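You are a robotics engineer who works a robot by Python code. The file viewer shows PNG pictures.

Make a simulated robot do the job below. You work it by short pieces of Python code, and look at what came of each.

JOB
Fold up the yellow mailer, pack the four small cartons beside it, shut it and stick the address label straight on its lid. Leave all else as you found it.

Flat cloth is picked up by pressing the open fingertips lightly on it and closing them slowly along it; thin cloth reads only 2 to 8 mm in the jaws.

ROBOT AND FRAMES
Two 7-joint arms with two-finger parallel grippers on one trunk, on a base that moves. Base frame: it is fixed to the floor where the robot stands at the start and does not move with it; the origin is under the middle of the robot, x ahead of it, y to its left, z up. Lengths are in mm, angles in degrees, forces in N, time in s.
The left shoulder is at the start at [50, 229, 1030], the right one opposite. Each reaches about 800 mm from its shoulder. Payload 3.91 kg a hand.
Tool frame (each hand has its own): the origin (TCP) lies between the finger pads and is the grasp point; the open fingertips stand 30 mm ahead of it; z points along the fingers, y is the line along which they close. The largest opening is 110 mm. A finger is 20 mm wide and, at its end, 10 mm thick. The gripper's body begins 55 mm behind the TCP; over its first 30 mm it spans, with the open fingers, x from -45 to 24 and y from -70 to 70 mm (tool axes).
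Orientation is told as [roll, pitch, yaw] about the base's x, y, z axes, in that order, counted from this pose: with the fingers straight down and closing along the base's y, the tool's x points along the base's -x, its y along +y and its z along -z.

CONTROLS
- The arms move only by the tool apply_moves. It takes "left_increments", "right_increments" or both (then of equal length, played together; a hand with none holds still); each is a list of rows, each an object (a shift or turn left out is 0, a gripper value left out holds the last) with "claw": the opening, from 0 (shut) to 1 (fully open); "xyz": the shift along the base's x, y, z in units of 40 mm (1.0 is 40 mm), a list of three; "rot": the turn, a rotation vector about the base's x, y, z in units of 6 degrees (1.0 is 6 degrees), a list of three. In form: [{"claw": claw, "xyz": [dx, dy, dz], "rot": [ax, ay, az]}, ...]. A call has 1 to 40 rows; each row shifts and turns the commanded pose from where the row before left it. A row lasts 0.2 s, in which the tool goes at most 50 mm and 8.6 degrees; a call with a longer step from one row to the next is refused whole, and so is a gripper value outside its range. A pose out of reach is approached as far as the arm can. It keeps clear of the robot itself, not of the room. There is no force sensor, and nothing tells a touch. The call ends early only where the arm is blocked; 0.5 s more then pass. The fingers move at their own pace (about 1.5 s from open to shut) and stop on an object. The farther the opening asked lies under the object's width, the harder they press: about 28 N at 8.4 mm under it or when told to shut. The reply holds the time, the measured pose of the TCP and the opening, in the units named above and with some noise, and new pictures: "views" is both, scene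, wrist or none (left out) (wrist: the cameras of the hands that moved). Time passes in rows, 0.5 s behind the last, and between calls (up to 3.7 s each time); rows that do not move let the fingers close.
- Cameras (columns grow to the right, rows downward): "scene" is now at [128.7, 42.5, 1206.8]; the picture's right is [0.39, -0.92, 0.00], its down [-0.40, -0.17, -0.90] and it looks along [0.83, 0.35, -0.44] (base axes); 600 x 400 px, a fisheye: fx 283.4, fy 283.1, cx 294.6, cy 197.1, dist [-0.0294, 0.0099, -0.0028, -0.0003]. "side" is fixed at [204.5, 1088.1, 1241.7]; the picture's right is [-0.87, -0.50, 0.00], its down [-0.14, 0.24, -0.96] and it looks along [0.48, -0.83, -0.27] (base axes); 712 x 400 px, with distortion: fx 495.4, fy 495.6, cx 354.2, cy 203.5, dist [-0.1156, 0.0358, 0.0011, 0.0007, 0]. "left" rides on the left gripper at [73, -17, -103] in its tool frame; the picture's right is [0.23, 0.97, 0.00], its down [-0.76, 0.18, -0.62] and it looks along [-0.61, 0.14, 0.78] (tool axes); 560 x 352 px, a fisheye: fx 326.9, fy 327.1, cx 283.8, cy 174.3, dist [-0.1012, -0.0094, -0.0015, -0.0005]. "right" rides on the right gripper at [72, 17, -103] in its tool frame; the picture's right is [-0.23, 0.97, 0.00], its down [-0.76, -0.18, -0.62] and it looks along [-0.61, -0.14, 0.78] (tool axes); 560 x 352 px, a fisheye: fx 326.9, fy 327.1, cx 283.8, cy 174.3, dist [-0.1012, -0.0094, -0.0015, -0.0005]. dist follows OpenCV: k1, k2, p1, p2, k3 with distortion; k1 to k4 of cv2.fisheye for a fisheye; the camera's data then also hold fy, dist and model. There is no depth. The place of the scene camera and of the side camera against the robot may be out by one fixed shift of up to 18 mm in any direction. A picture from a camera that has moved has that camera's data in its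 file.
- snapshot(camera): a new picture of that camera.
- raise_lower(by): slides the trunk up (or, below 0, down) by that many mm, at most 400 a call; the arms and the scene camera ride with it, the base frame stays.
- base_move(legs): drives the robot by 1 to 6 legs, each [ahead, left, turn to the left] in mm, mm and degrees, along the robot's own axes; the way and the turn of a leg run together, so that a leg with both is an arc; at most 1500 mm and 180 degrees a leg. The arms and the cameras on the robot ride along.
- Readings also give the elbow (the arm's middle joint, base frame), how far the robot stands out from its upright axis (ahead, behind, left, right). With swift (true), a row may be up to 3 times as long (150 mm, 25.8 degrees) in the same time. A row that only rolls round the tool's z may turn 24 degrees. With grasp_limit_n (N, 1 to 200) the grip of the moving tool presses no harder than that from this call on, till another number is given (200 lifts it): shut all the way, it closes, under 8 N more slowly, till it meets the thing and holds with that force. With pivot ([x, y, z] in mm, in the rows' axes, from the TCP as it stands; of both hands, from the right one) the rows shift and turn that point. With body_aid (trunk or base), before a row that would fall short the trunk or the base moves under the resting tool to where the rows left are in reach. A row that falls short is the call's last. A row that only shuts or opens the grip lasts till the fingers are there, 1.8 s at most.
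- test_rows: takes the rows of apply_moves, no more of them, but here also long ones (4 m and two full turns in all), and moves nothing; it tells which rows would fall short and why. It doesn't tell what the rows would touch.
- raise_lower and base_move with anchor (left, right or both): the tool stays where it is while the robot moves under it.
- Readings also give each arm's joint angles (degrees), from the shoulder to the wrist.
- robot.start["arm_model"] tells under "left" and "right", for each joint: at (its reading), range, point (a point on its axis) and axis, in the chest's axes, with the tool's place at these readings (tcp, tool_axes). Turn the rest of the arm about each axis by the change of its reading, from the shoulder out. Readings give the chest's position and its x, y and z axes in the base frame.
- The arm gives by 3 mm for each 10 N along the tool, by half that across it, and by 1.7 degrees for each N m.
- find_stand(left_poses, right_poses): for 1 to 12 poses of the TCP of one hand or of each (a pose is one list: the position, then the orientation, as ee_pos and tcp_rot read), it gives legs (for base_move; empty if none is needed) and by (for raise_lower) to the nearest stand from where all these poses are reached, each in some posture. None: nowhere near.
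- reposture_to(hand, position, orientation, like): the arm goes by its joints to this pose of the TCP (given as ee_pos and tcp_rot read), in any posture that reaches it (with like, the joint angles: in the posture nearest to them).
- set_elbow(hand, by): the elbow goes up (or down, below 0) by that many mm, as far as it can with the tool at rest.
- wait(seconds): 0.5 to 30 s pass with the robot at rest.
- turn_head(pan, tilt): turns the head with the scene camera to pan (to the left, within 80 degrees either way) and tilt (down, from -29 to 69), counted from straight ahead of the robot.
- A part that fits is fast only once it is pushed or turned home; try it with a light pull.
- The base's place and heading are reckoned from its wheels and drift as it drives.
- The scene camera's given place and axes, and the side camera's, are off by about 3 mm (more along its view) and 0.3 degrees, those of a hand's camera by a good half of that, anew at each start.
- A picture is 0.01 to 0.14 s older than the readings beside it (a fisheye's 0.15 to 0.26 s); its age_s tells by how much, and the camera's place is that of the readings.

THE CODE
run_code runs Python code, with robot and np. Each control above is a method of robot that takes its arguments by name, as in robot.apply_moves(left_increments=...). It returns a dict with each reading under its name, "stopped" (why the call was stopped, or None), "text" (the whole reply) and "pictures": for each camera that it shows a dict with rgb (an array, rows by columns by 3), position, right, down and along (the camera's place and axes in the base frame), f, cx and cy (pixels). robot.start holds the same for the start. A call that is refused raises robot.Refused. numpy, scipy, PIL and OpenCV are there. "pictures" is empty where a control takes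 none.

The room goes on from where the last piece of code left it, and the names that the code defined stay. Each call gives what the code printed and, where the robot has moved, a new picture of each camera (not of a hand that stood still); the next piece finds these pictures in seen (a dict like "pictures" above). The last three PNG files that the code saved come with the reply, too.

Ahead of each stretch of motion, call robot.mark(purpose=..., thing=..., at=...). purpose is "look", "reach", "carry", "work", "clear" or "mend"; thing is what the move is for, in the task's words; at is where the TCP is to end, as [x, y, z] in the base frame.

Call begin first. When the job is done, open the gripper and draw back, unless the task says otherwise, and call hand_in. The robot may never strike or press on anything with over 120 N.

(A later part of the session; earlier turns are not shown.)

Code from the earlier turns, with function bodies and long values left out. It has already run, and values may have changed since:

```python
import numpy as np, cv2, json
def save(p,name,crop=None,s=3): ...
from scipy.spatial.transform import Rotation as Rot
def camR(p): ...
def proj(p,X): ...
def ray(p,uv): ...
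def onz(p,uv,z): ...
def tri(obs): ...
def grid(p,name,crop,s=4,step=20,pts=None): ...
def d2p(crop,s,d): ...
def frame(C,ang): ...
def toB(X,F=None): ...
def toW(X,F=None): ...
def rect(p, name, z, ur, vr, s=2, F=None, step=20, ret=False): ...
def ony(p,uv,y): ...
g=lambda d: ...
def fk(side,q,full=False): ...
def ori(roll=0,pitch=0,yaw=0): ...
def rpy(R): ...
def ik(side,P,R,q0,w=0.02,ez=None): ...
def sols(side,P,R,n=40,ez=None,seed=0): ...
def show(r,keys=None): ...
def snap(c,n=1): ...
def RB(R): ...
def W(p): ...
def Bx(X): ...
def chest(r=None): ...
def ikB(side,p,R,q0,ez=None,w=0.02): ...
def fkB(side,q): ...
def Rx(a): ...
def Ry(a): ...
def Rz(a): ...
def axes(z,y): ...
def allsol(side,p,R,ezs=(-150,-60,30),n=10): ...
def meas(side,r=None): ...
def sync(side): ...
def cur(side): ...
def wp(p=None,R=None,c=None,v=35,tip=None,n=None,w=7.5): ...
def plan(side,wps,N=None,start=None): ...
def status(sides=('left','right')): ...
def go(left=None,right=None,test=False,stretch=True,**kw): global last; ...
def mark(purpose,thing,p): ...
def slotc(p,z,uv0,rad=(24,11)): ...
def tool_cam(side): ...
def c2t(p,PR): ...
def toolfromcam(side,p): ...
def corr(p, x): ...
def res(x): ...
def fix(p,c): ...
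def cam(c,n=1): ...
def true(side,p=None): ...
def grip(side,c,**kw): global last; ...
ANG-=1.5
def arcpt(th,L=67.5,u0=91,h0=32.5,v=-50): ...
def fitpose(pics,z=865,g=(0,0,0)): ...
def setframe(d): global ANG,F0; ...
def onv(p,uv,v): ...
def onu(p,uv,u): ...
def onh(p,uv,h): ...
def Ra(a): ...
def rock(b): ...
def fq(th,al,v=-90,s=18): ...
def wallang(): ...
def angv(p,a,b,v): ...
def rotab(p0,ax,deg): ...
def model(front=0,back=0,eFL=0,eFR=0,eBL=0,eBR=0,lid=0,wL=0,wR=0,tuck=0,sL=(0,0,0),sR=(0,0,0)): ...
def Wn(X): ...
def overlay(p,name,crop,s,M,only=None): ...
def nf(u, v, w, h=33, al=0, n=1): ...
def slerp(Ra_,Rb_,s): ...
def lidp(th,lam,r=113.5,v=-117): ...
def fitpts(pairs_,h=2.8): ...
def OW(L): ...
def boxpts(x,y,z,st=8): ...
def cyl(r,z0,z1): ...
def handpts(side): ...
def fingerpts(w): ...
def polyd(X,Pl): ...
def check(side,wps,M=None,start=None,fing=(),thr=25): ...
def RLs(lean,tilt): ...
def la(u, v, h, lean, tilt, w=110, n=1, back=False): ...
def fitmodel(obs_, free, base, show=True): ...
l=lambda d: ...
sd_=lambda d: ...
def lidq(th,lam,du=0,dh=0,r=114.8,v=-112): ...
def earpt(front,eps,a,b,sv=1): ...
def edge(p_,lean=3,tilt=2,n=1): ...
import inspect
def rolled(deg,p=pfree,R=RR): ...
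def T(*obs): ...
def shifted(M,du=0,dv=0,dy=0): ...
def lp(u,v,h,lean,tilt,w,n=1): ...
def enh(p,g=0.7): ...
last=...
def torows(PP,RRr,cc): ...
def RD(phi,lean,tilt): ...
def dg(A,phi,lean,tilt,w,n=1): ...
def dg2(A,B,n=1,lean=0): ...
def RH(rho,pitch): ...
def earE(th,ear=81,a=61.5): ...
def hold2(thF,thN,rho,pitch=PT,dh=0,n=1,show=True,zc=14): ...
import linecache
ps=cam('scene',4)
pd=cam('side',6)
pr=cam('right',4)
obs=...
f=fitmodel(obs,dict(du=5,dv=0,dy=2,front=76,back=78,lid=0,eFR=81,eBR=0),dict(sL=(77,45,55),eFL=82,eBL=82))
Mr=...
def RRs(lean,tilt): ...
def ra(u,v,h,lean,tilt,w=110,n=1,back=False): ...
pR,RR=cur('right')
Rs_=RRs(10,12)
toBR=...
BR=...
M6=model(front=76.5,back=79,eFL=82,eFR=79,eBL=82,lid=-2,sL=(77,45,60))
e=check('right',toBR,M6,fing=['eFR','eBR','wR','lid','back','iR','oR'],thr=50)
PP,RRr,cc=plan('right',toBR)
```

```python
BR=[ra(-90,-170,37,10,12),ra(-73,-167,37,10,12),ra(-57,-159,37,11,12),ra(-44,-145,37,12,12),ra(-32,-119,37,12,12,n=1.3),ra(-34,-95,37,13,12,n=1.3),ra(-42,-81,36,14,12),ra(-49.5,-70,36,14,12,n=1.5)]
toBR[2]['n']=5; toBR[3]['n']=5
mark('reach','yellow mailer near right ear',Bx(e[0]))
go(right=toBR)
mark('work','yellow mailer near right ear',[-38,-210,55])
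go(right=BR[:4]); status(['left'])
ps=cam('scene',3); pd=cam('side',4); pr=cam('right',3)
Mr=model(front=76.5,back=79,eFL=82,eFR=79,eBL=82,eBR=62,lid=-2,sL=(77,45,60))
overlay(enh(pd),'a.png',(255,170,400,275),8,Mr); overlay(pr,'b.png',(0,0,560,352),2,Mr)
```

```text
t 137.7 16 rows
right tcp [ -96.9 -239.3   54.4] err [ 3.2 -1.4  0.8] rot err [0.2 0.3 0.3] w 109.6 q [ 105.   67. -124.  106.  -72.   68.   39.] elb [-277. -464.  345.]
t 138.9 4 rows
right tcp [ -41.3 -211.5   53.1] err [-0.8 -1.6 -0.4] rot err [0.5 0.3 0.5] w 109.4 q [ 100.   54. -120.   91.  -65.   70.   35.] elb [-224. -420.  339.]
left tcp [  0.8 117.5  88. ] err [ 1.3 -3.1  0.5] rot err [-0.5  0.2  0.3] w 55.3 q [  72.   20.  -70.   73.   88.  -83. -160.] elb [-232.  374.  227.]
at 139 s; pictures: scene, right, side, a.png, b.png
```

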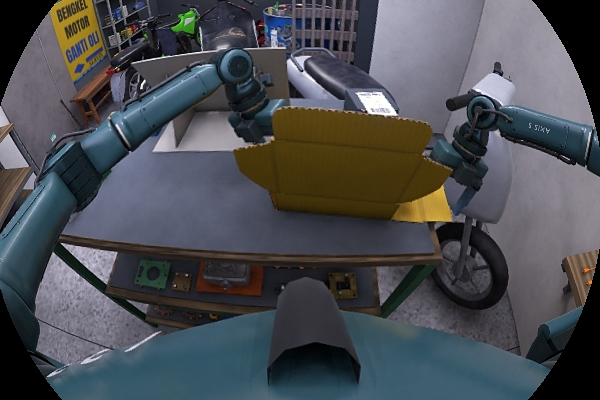

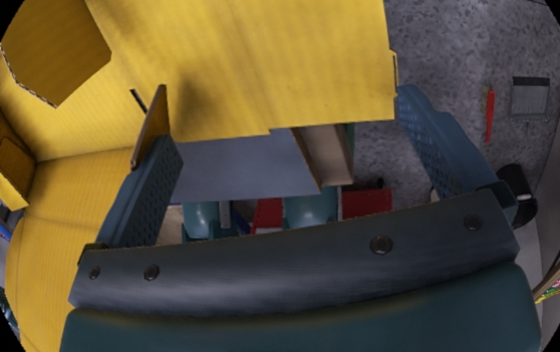

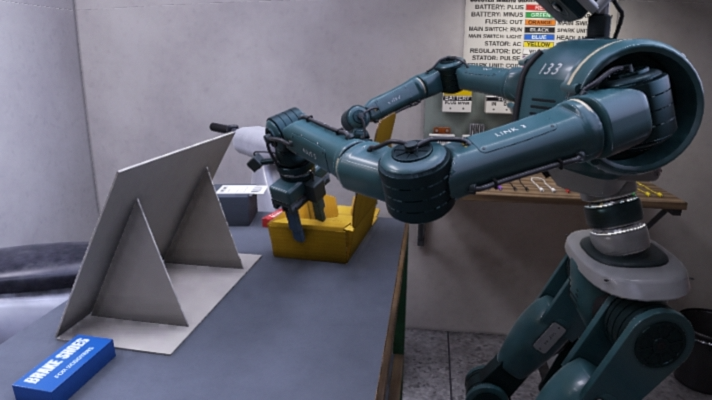

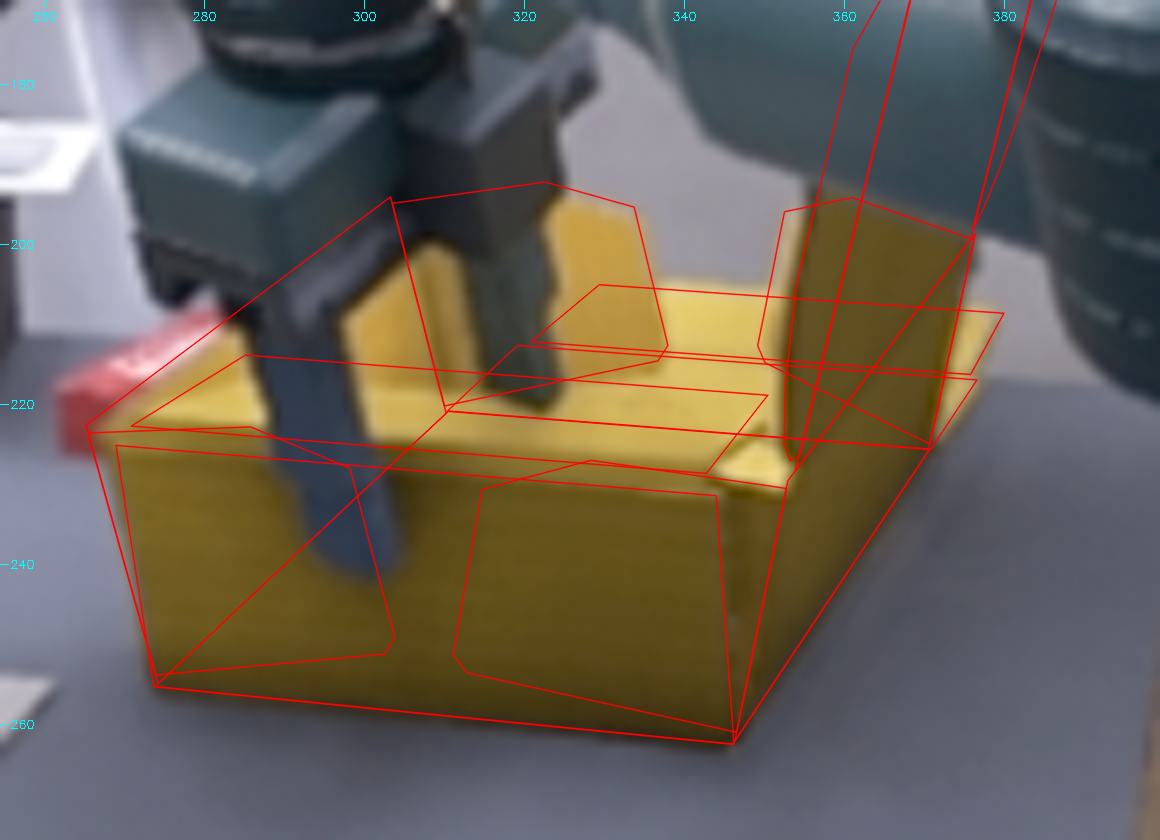

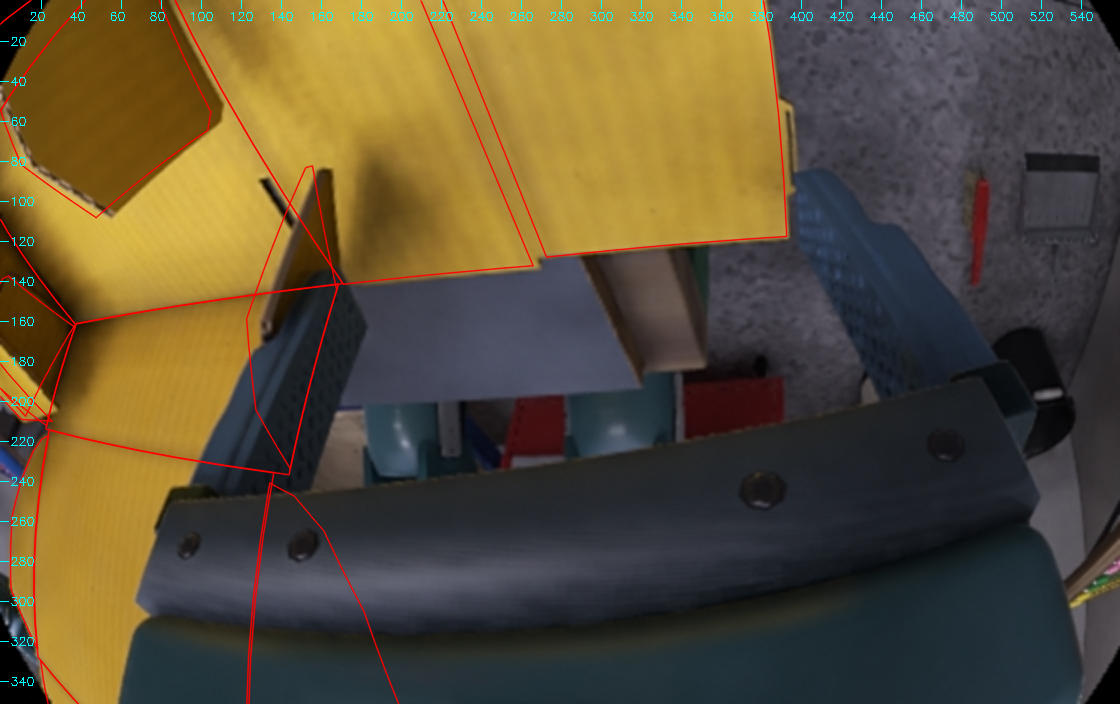

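```python
RV=ori(0,0,90)      # right hand upright, jaws along u, camera on the right
p,R=cur('left')
BRb=[ra(-40,-85,38,13,12),ra(-31,-112,46,12,10),ra(-26,-140,66,10,8,n=1.3),wp([-12,-180,122],slerp(RRs(7,5),RV,.2),c=104,n=3),wp([1.5,-122,122],RV,c=82,n=9)]
M7=model(front=76.5,back=79,eFL=82,eFR=79,eBL=82,eBR=81,lid=-2,sL=(77,45,60))
e=check('right',BR[4:],M7,thr=40)
e2=check('right',BRb,M7,start=e,fing=['eFR','wR','lid','back','iR','oR'],thr=40)
go(right=BR[4:]+BRb,test=True)
mark('work','yellow mailer near right ear',Bx(e[0]))
go(right=BR[4:],left=[wp(p+[0,0,-2.5],R,n=1),wp(p+[0,0,-2.5],R,n=4)])
pr=cam('right',2); overlay(pr,'c.png',(0,0,560,352),2,model(front=76.5,back=79,eFL=82,eFR=79,eBL=82,eBR=156,lid=-2,sL=(77,45,60)))
```

```text
right 6 rows {'eBR': (38.5, 6), 'lid': (33.5, 6), 'wR': (24.0, 6), 'hmin': (84.6, 5), 'f:hmin': (8.4, 6)}
right 16 rows {'f:back': (20.7, 0), 'f:eFR': (18.6, 13), 'eBR': (38.5, 0), 'lid': (33.5, 0), 'f:lid': (34.0, 0), 'wR': (24.0, 0), 'f:wR': (36.1, 13), 'f:oR': (8.1, 0), 'f:iR': (6.1, 0), 'hmin': (84.6, 0), 'f:hmin': (8.4, 0)}
21 rows; every row is in reach
t 140.7 6 rows
left tcp [  0.2 117.1  87.4] err [ 0.7 -3.4  2.4] rot err [-0.5  0.3  0.2] w 55.4 q [  72.   20.  -70.   72.   88.  -83. -160.] elb [-231.  374.  229.]
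right tcp [ -45.  -135.5   53.6] err [ 0.4 -0.6  1.2] rot err [0.2 0.  0.4] w 109.5 q [ 100.   44. -120.   91.  -62.   68.   44.] elb [-193. -374.  346.]
at 141 s; pictures: scene, right, side, c.png
```

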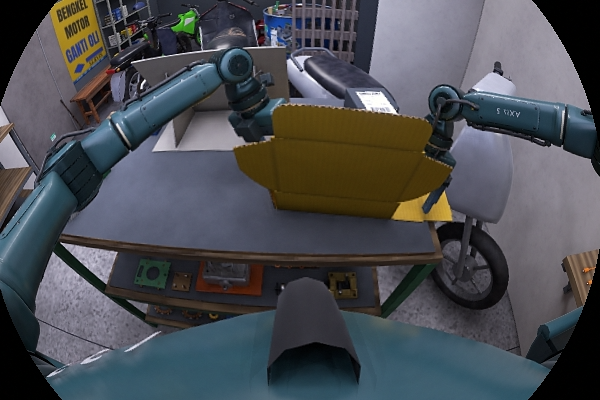

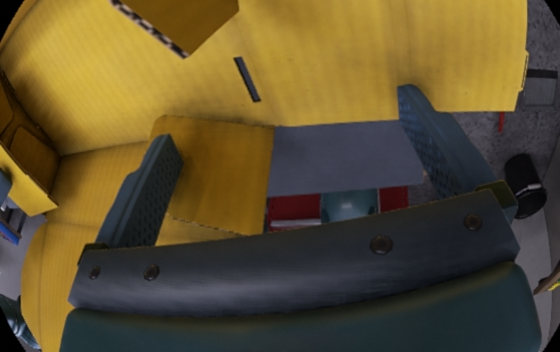

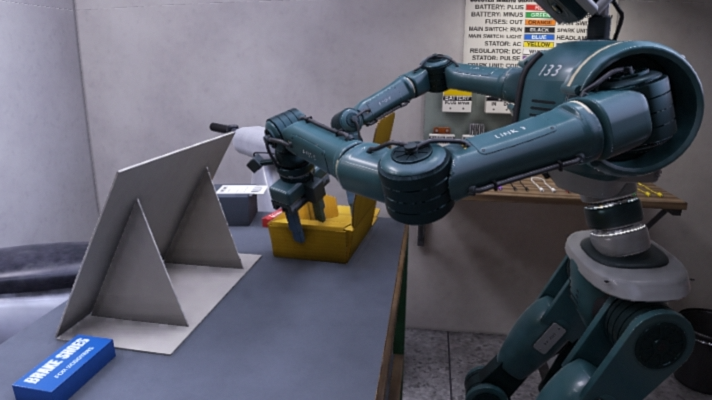

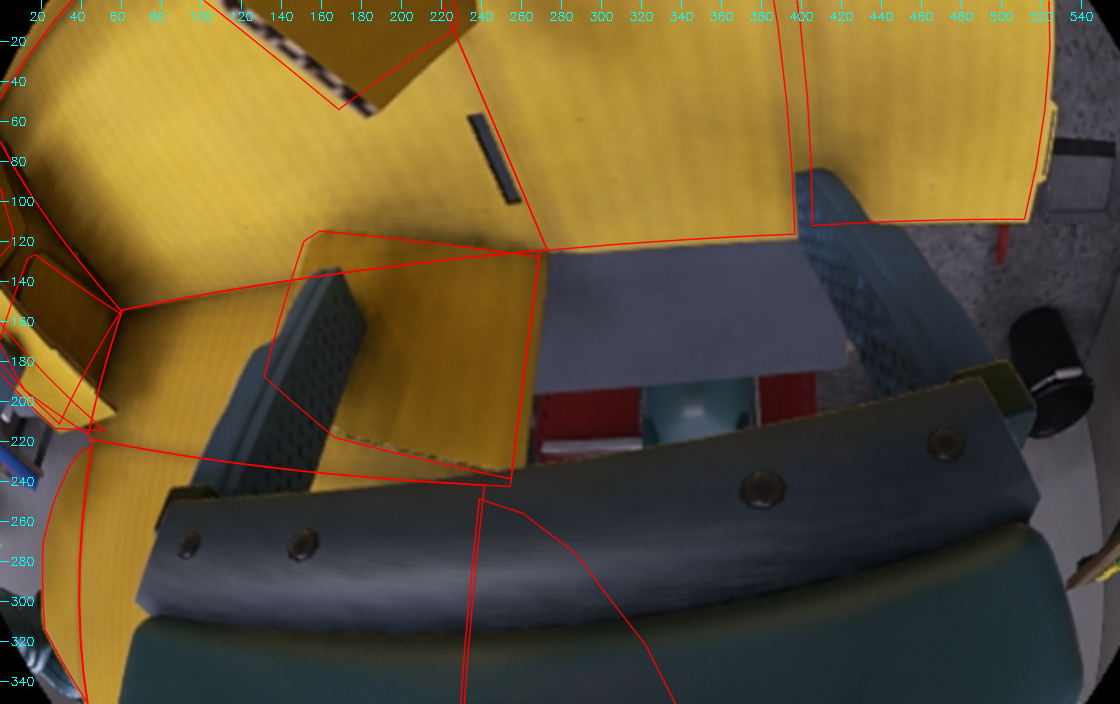

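```python
mark('reach','right ears of the yellow mailer',[1.5,-122,122])
go(right=BRb); status(['left'])
ps=cam('scene',3); pd=cam('side',4); pr=cam('right',4)
Mr=model(front=76.5,back=79,eFL=82,eFR=77,eBL=82,eBR=80,lid=-2,sL=(77,45,65))
overlay(enh(pd),'a.png',(255,170,400,275),8,Mr); overlay(pr,'b.png',(0,0,560,352),2,Mr); grid(pr,'c.png',(80,0,460,220),3,20)
```

```text
t 144.3 16 rows
right tcp [   3.7 -123.2  124.4] err [ 2.2 -1.2  2.4] rot err [ 0.2 -0.2  0.1] w 81.8 q [ 114.   35. -126.   91.  -69.   69.  142.] elb [-183. -336.  415.]
left tcp [  1.  117.7  85.6] err [ 1.5 -2.8  0.6] rot err [-0.4  0.1  0. ] w 55.3 q [  72.   20.  -70.   72.   88.  -83. -160.] elb [-231.  374.  229.]
at 144 s; pictures: scene, right, side, a.png, b.png, c.png
```

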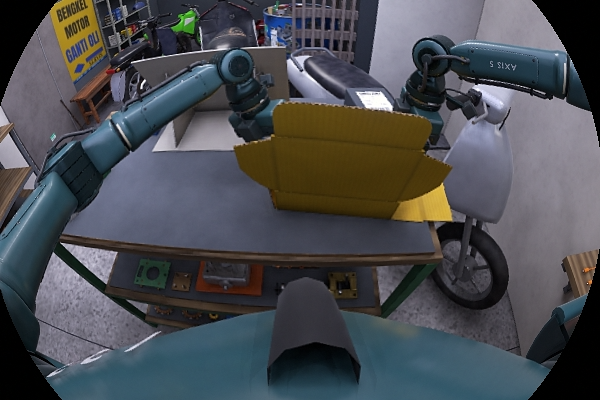

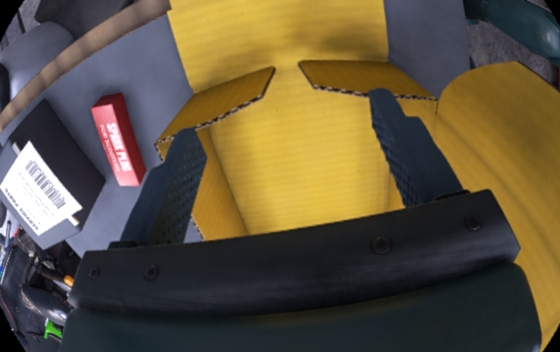

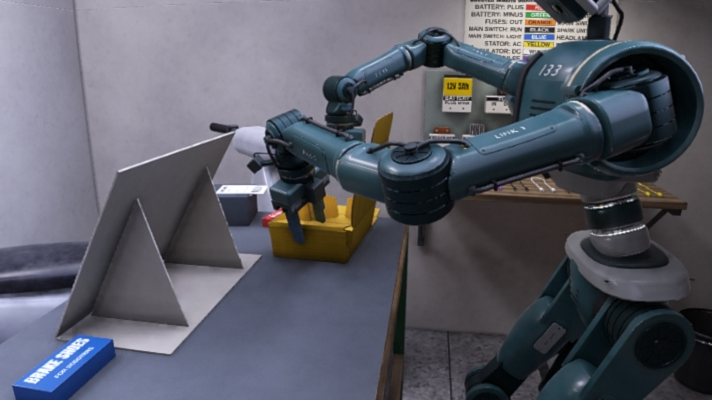

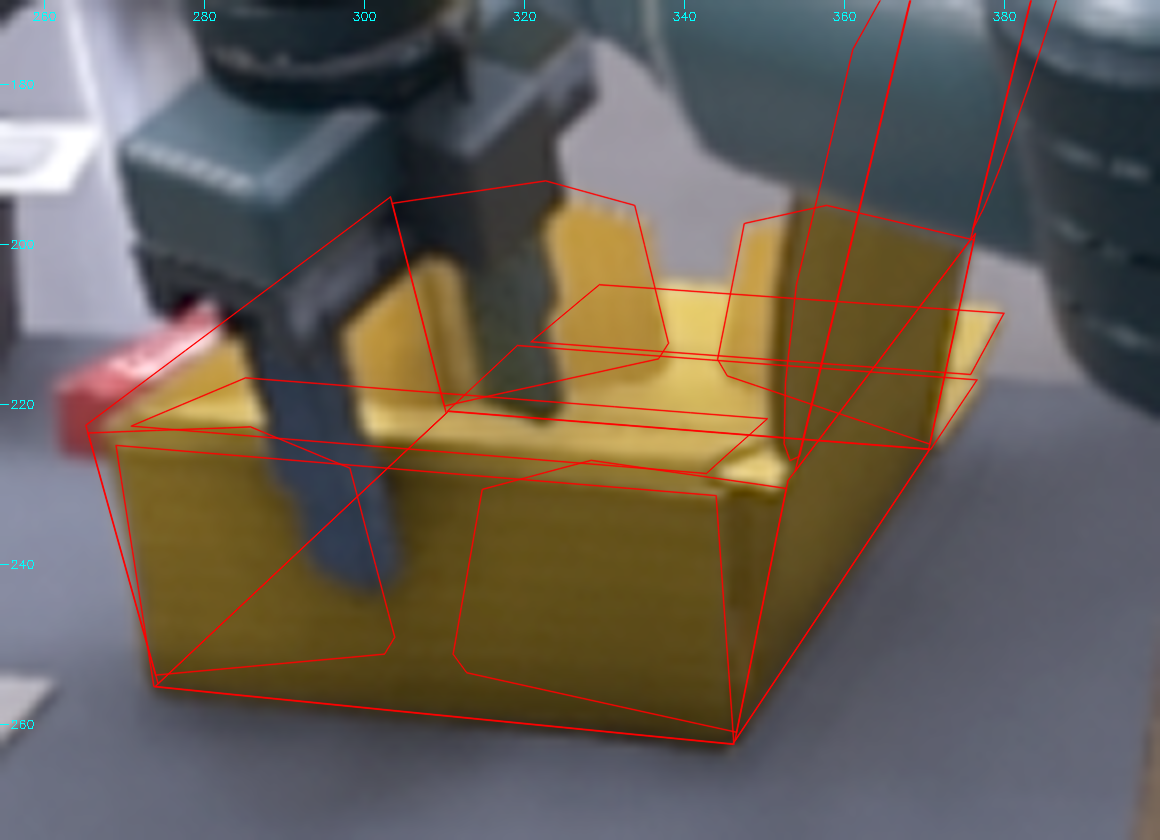

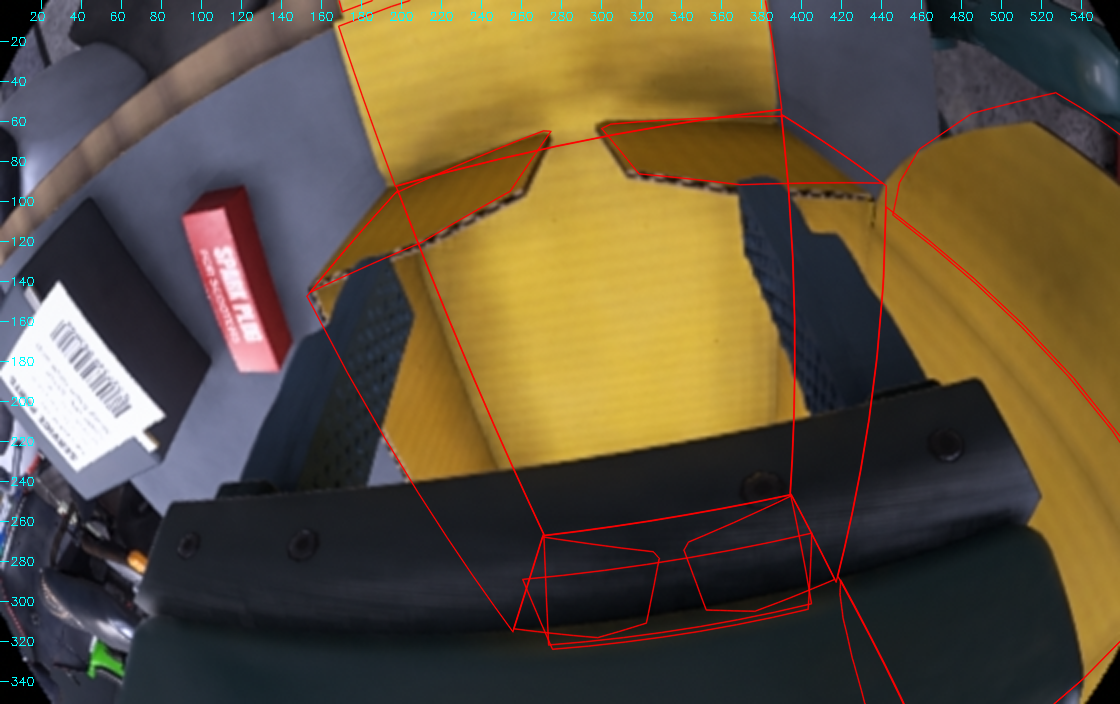

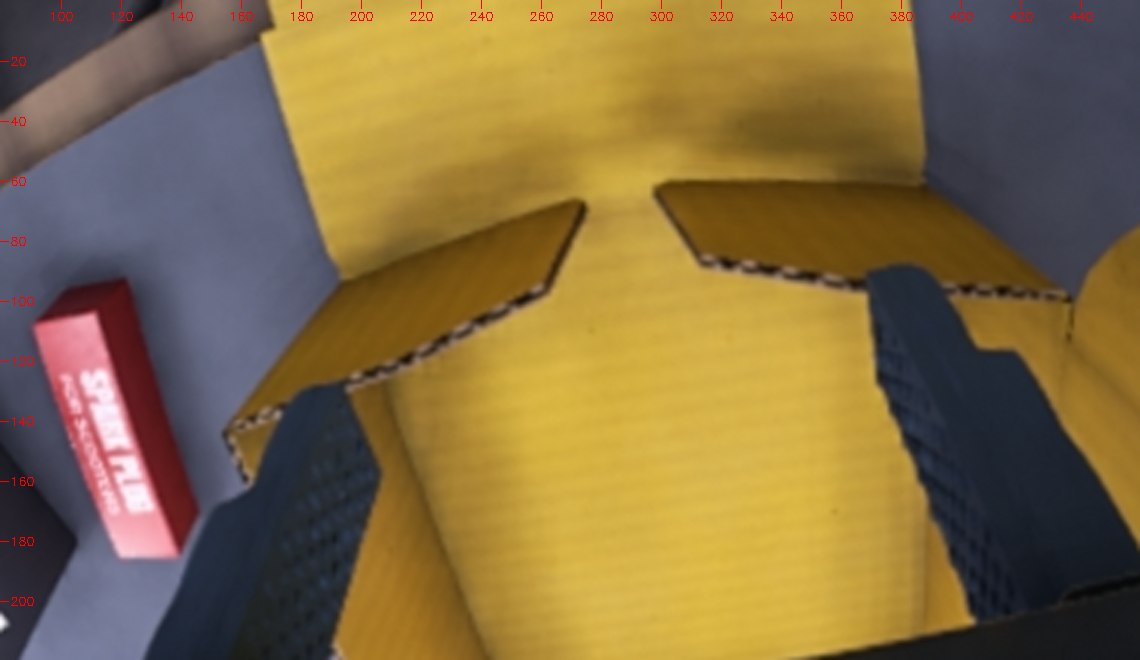

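```python
prV=pr
obs=[(pr,'eFR',0,(193.5,94)),(pr,'eFR',1,(154.5,143.5)),(pr,'eFR',3,(262.5,96.5)),(pr,'eFR',4,(275,68.5)),(pr,'eBR',0,(388.5,61)),(pr,'eBR',1,(436.5,98.5)),(pr,'eBR',3,(313,86.5)),(pr,'eBR',4,(298,63)),(pr,'oR',2,(166.5,11)),(pr,'base',1,(193,92)),(pr,'base',0,(388.5,57))]
f=fitmodel(obs,dict(du=0,dv=0,dy=0,front=78,back=81,eFR=78,eBR=80),dict())
T_=lambda X:Rz(f['dy'])@X+[f['du'],f['dv'],0]
for th in [(f['front'],f['back']),(84,85),(88,88),(91,91)]:
    M=model(front=th[0],back=th[1],eFR=f['eFR'],eBR=f['eBR']); print(th,T_(M['eFR'][2]),T_(M['eBR'][2]))
true('right',pr); true('left'); p,R=cur('left'); print('A cmd',p+R@[-10,27.5,30],'B',p+R@[0,-27.5,30],p+R@[10,-27.5,30])
```

```text
{'du': 6.1, 'dv': 0.6, 'dy': -1.8, 'front': 80.5, 'back': 79.7, 'eFR': 79.9, 'eBR': 78.9} res [-0.2  1.   0.7 -0.4 -0.7  0.3  1.1 -0.4  0.   0.4 -0.8 -1.9  0.6 -0.2 -1.3  0.2  1.1 -0.2  0.7 -0.6 -1.5  1.1]
(80.5, 79.7) [  41.6 -120.6   71.2] [ -38.1 -118.9   71.7]
(84, 85) [  37.5 -120.5   69. ] [ -31.8 -119.1   68.3]
(88, 88) [  32.9 -120.4   66.1] [ -28.4 -119.2   66.1]
(91, 91) [  29.6 -120.3   63.8] [ -25.2 -119.3   63.8]
right cam-derived tcp [   4.7 -122.2  123.1] err [ 3.2 -0.2  1.1] rot [ 0.4 -0.1  0.1]
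left cam-derived tcp [  0.9 115.1  86.4] err [ 1.5 -5.4  1.3] rot [-0.4  0.2  0.1]
A cmd [-20.5  88.9  66.2] B [  8.9 132.6  47.3] [ 18.2 129.1  48.5]
at 144 s; pictures: none, as the robot has not moved
```

```python
RE=[wp([-0.3,-119.5,105],RV,c=75,n=2),wp([-0.3,-119.5,100.5],RV,c=71.5,n=1),wp([-0.1,-119.5,97.8],RV,c=62,n=2),wp([0,-119.5,94.6],RV,c=52,n=2)]
p,R=cur('left')
mark('work','right ears of the yellow mailer',[0,-119.5,94.6])
go(right=RE,left=[wp(p+[0,0,3.5],R,n=2),wp(p+[0,0,3.5],R,n=5)])
ps=cam('scene',3); pd=cam('side',4); pr=cam('right',4); pl_=cam('left',3)
Mr=shifted(model(front=88,back=88,eFL=87,eFR=80,eBL=87,eBR=79,lid=-2,sL=(77,45,65)),2,0,0)
overlay(enh(pd),'a.png',(255,170,400,275),8,Mr); overlay(pr,'b.png',(0,0,560,352),2,Mr); overlay(pl_,'c.png',(0,0,560,352),2,Mr)
```

```text
t 146.1 7 rows
left tcp [ -0.5 119.5  84.7] err [ 0.  -1.1 -3.8] rot err [0.2 0.1 0.2] w 54.3 q [  72.   20.  -70.   73.   87.  -83. -160.] elb [-232.  374.  227.]
right tcp [   1.8 -120.3   99.3] err [ 1.8 -0.8  4.7] rot err [ 0.3 -0.5  0.2] w 52.0 q [ 112.   35. -127.   91.  -72.   66.  144.] elb [-177. -332.  399.]
at 146 s; pictures: scene, right, side, a.png, b.png, c.png
```

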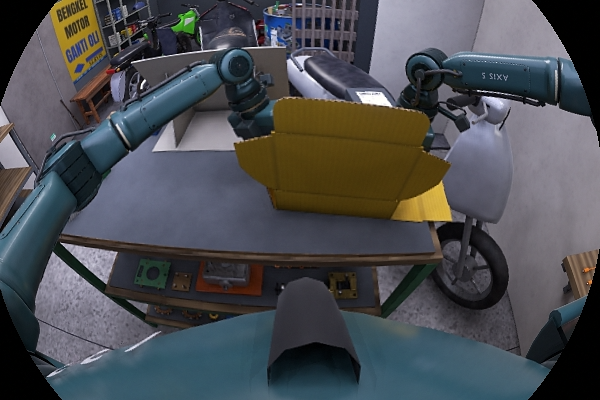

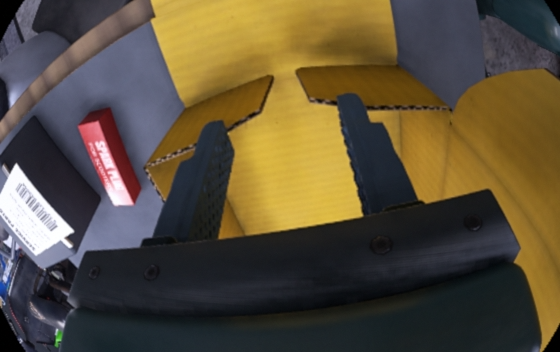

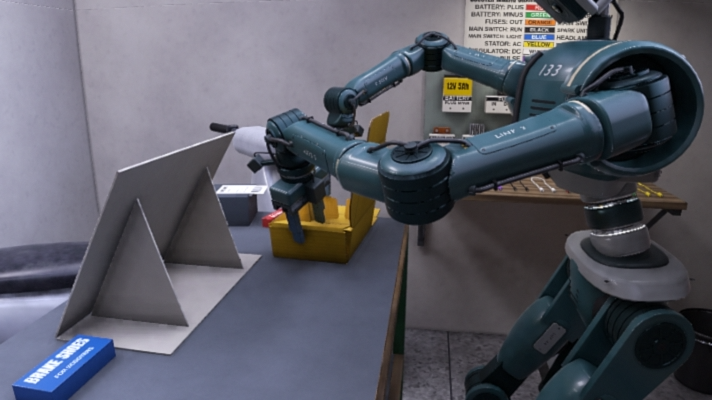

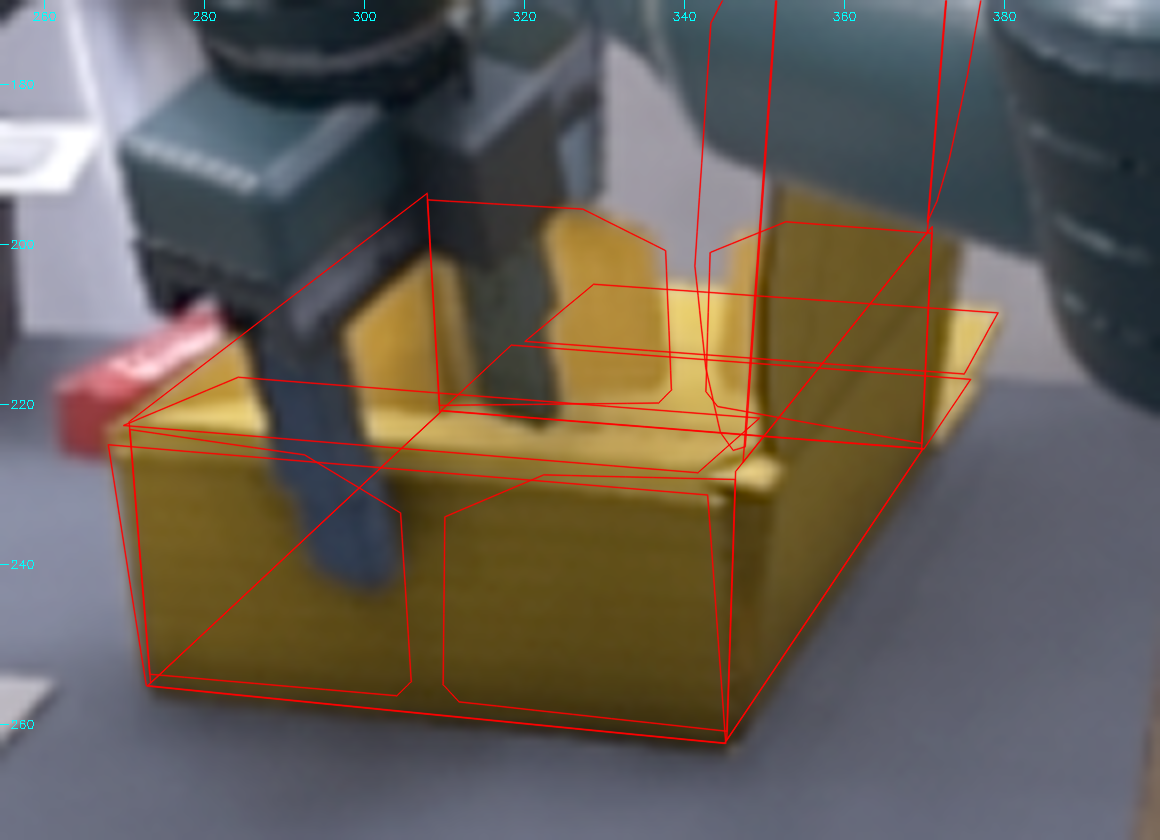

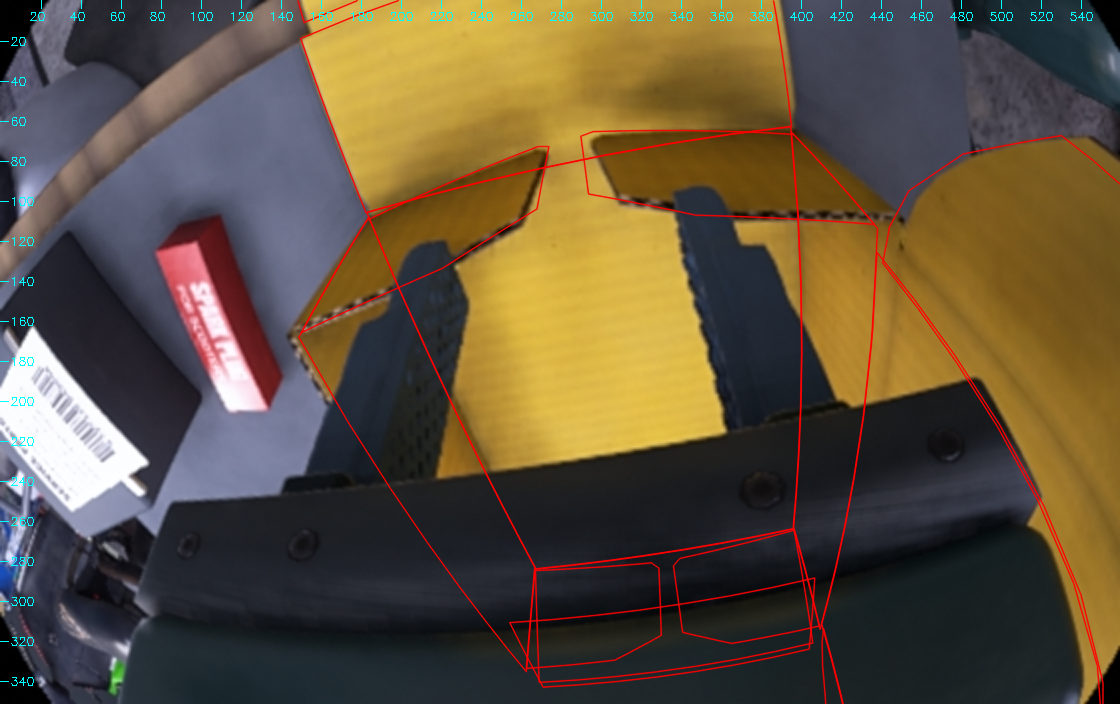

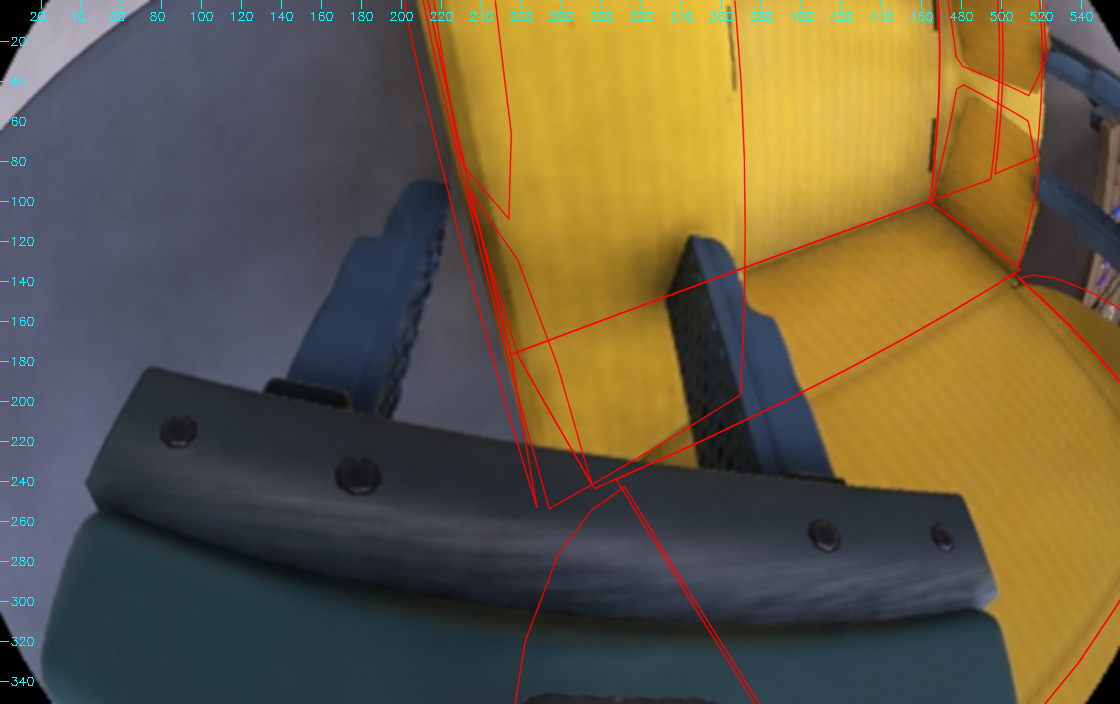

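```python
LF=[dg([-20.5,82,66],10,-3,14,49.5,2),dg([-20.5,75,62],0,1,6,43,2),dg([-20.5,80.8,49],0,1,1,36.5,2)]
mark('work','left side wall of the yellow mailer',[-10,99,79])
go(left=LF); status(['right'])
pd=cam('side',4); pr=cam('right',4); pl_=cam('left',3); true('left',pl_); true('right',pr)
Mr=shifted(model(front=86,back=85,eFL=89,eFR=80,eBL=89,eBR=79,lid=-2,sL=(89,62,69)),0,0,0)
overlay(enh(pd),'a.png',(255,170,400,275),8,Mr); overlay(pr,'b.png',(0,0,560,352),2,Mr); overlay(pl_,'c.png',(0,0,560,352),2,Mr)
```

```text
t 147.8 6 rows
left tcp [-11.4  98.   75.2] err [-1.4 -1.6 -3.3] rot err [ 0.4 -0.1  0.3] w 36.7 q [  77.   10.  -79.   70.   76.  -94. -128.] elb [-209.  324.  252.]
right tcp [   1.4 -120.1   99.1] err [ 1.4 -0.6  4.5] rot err [ 0.3 -0.5  0.2] w 52.0 q [ 112.   35. -127.   91.  -72.   66.  144.] elb [-177. -332.  399.]
left cam-derived tcp [-8.9 97.8 74.8] err [ 1.1 -1.7 -3.7] rot [ 0.4 -0.2  0.3]
right cam-derived tcp [   1.6 -119.1   97.6] err [1.6 0.4 3. ] rot [ 0.3 -0.5  0. ]
at 148 s; pictures: scene, left, side, a.png, b.png, c.png
```

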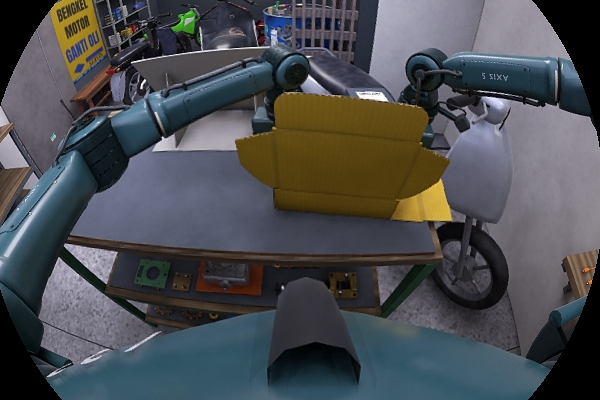

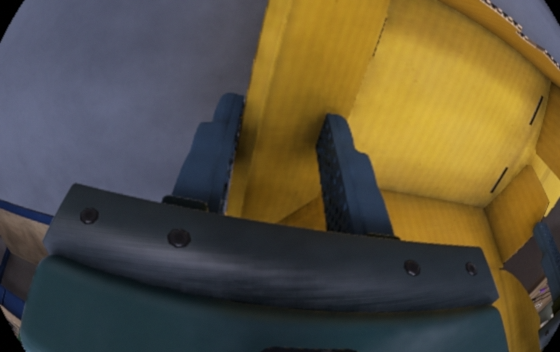

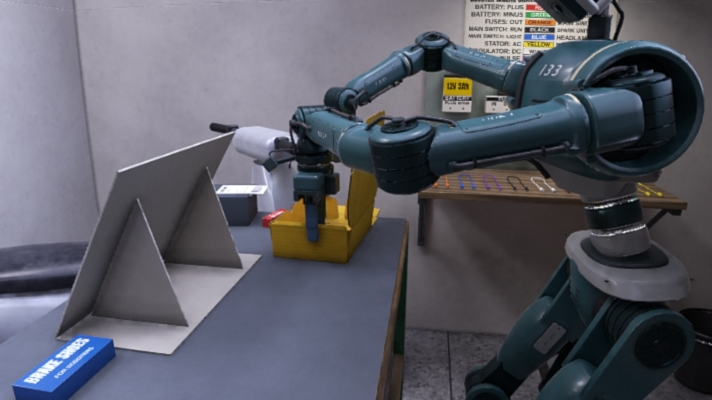

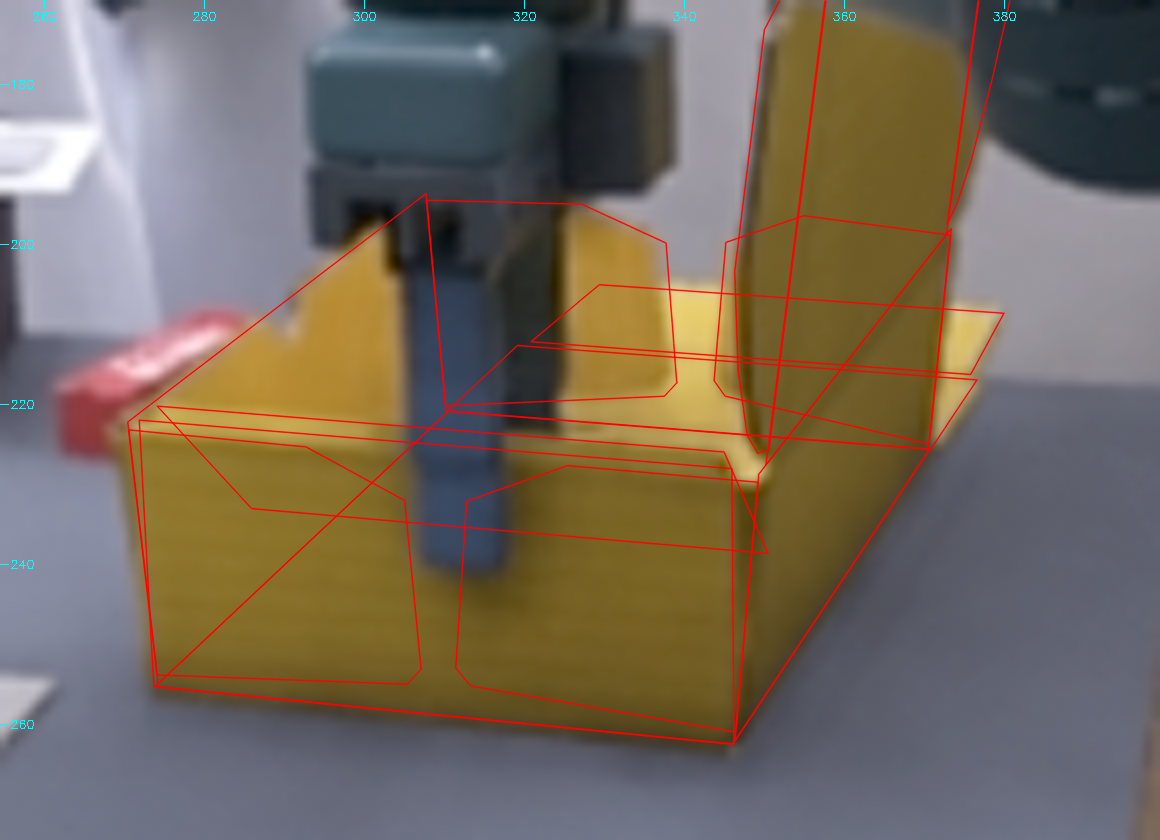

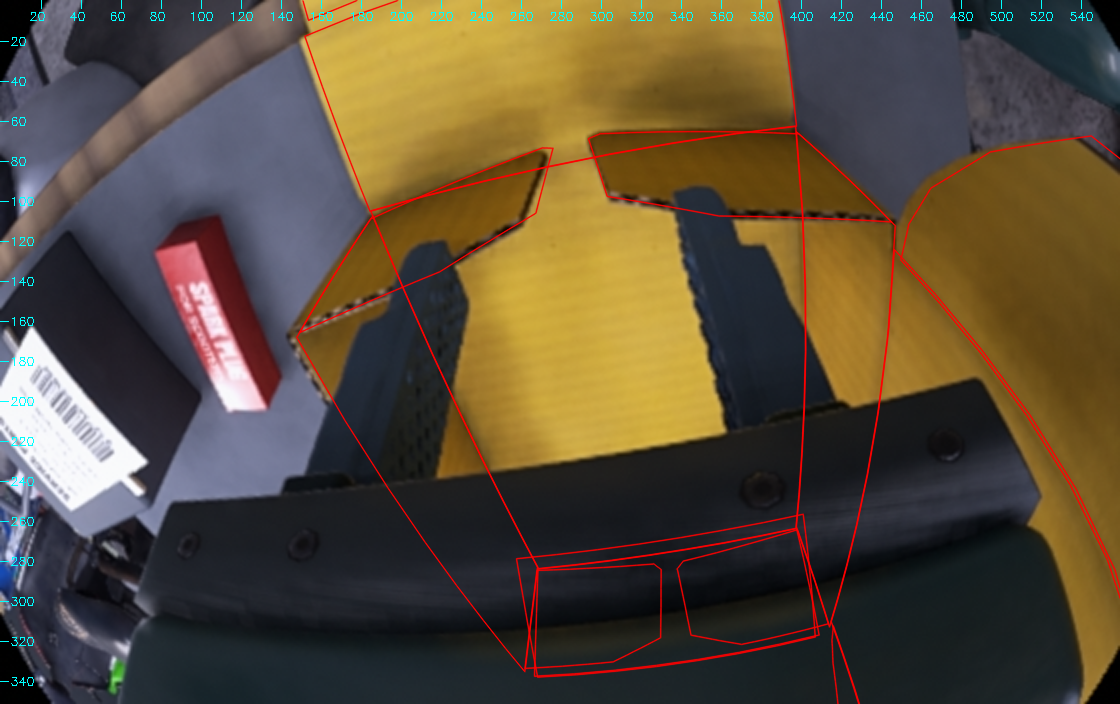

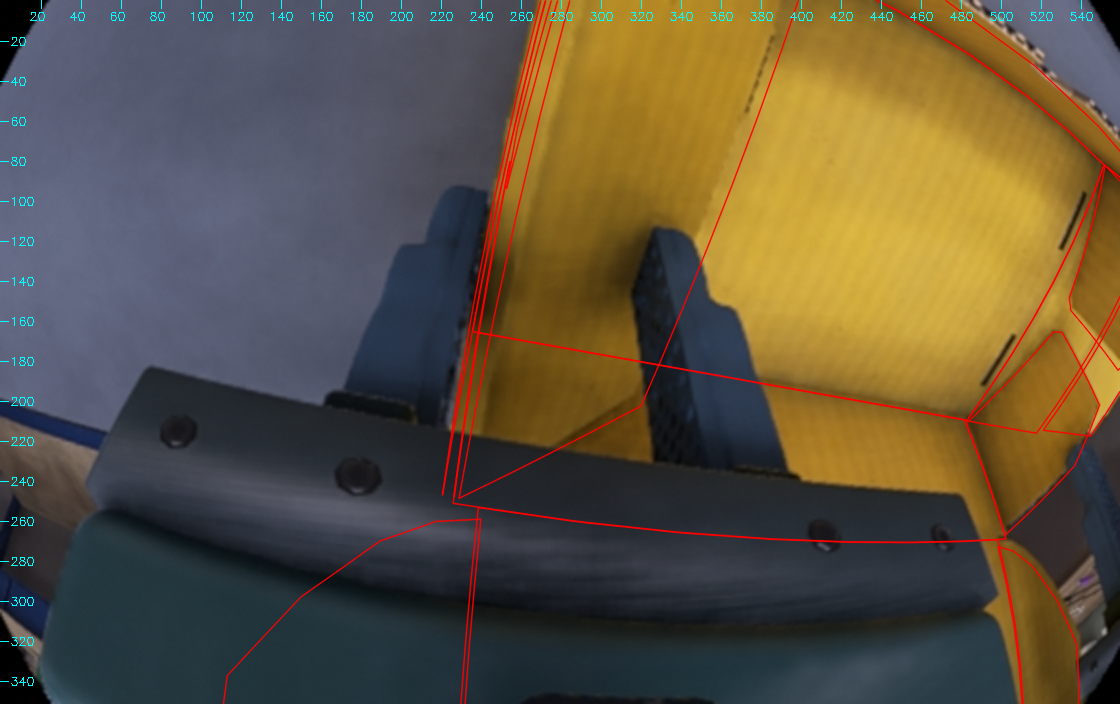

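```python
def extra():
    keys=('t:','left_','right_','left joints','right joints','trunk travel','robot x','stands out','chest','head pan')
    print('extra:',[l for l in last['text'].split('\n') if not l.startswith(keys)],[k for k in last if k not in KEYS0])
KEYS0=set(last)
LG=[dg([-20.5,89.3,39.5],0,1,0,28,2),dg([-20.5,98.7,34],0,1,0,18.5,2),dg([-20.5,105.5,32.3],0,1,0,11.5,2)]
mark('work','left side wall of the yellow mailer',[-10,111,62])
go(left=LG,right=[wp([0,-119.5,91.8],RV,c=48,n=3),wp([0,-119.5,91.8],RV,n=3)]); extra()
pd=cam('side',4); pr=cam('right',4); pl_=cam('left',3); true('left',pl_); true('right',pr)
Mr=shifted(model(front=87,back=88,eFL=89,eFR=80,eBL=89,eBR=79,lid=-2,sL=(89,80,95)),0,0,0)
overlay(enh(pd),'a.png',(255,170,400,275),8,Mr); overlay(pr,'b.png',(0,0,560,352),2,Mr); grid(enh(pl_),'c.png',(220,0,400,240),5)
```

```text
t 149.1 6 rows
left tcp [-11.  110.8  59.5] err [-1.  -0.5 -2.6] rot err [ 0.6 -0.2  0.3] w 11.8 q [  76.   11.  -80.   71.   75.  -93. -129.] elb [-210.  330.  243.]
right tcp [   0.7 -120.3   97.1] err [ 0.7 -0.8  5.3] rot err [ 0.3 -0.6  0.2] w 47.3 q [ 111.   35. -127.   92.  -72.   66.  144.] elb [-176. -337.  399.]
extra: [] ["right joints allow a turn about the tool's z of"]
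left cam-derived tcp [ -9.4 109.6  61.5] err [ 0.6 -1.7 -0.6] rot [ 0.6 -0.2  0.4]
right cam-derived tcp [   0.9 -118.9   97.6] err [0.9 0.6 5.8] rot [ 0.4 -0.7  0.2]
at 149 s; pictures: scene, right, left, side, a.png, b.png, c.png
```

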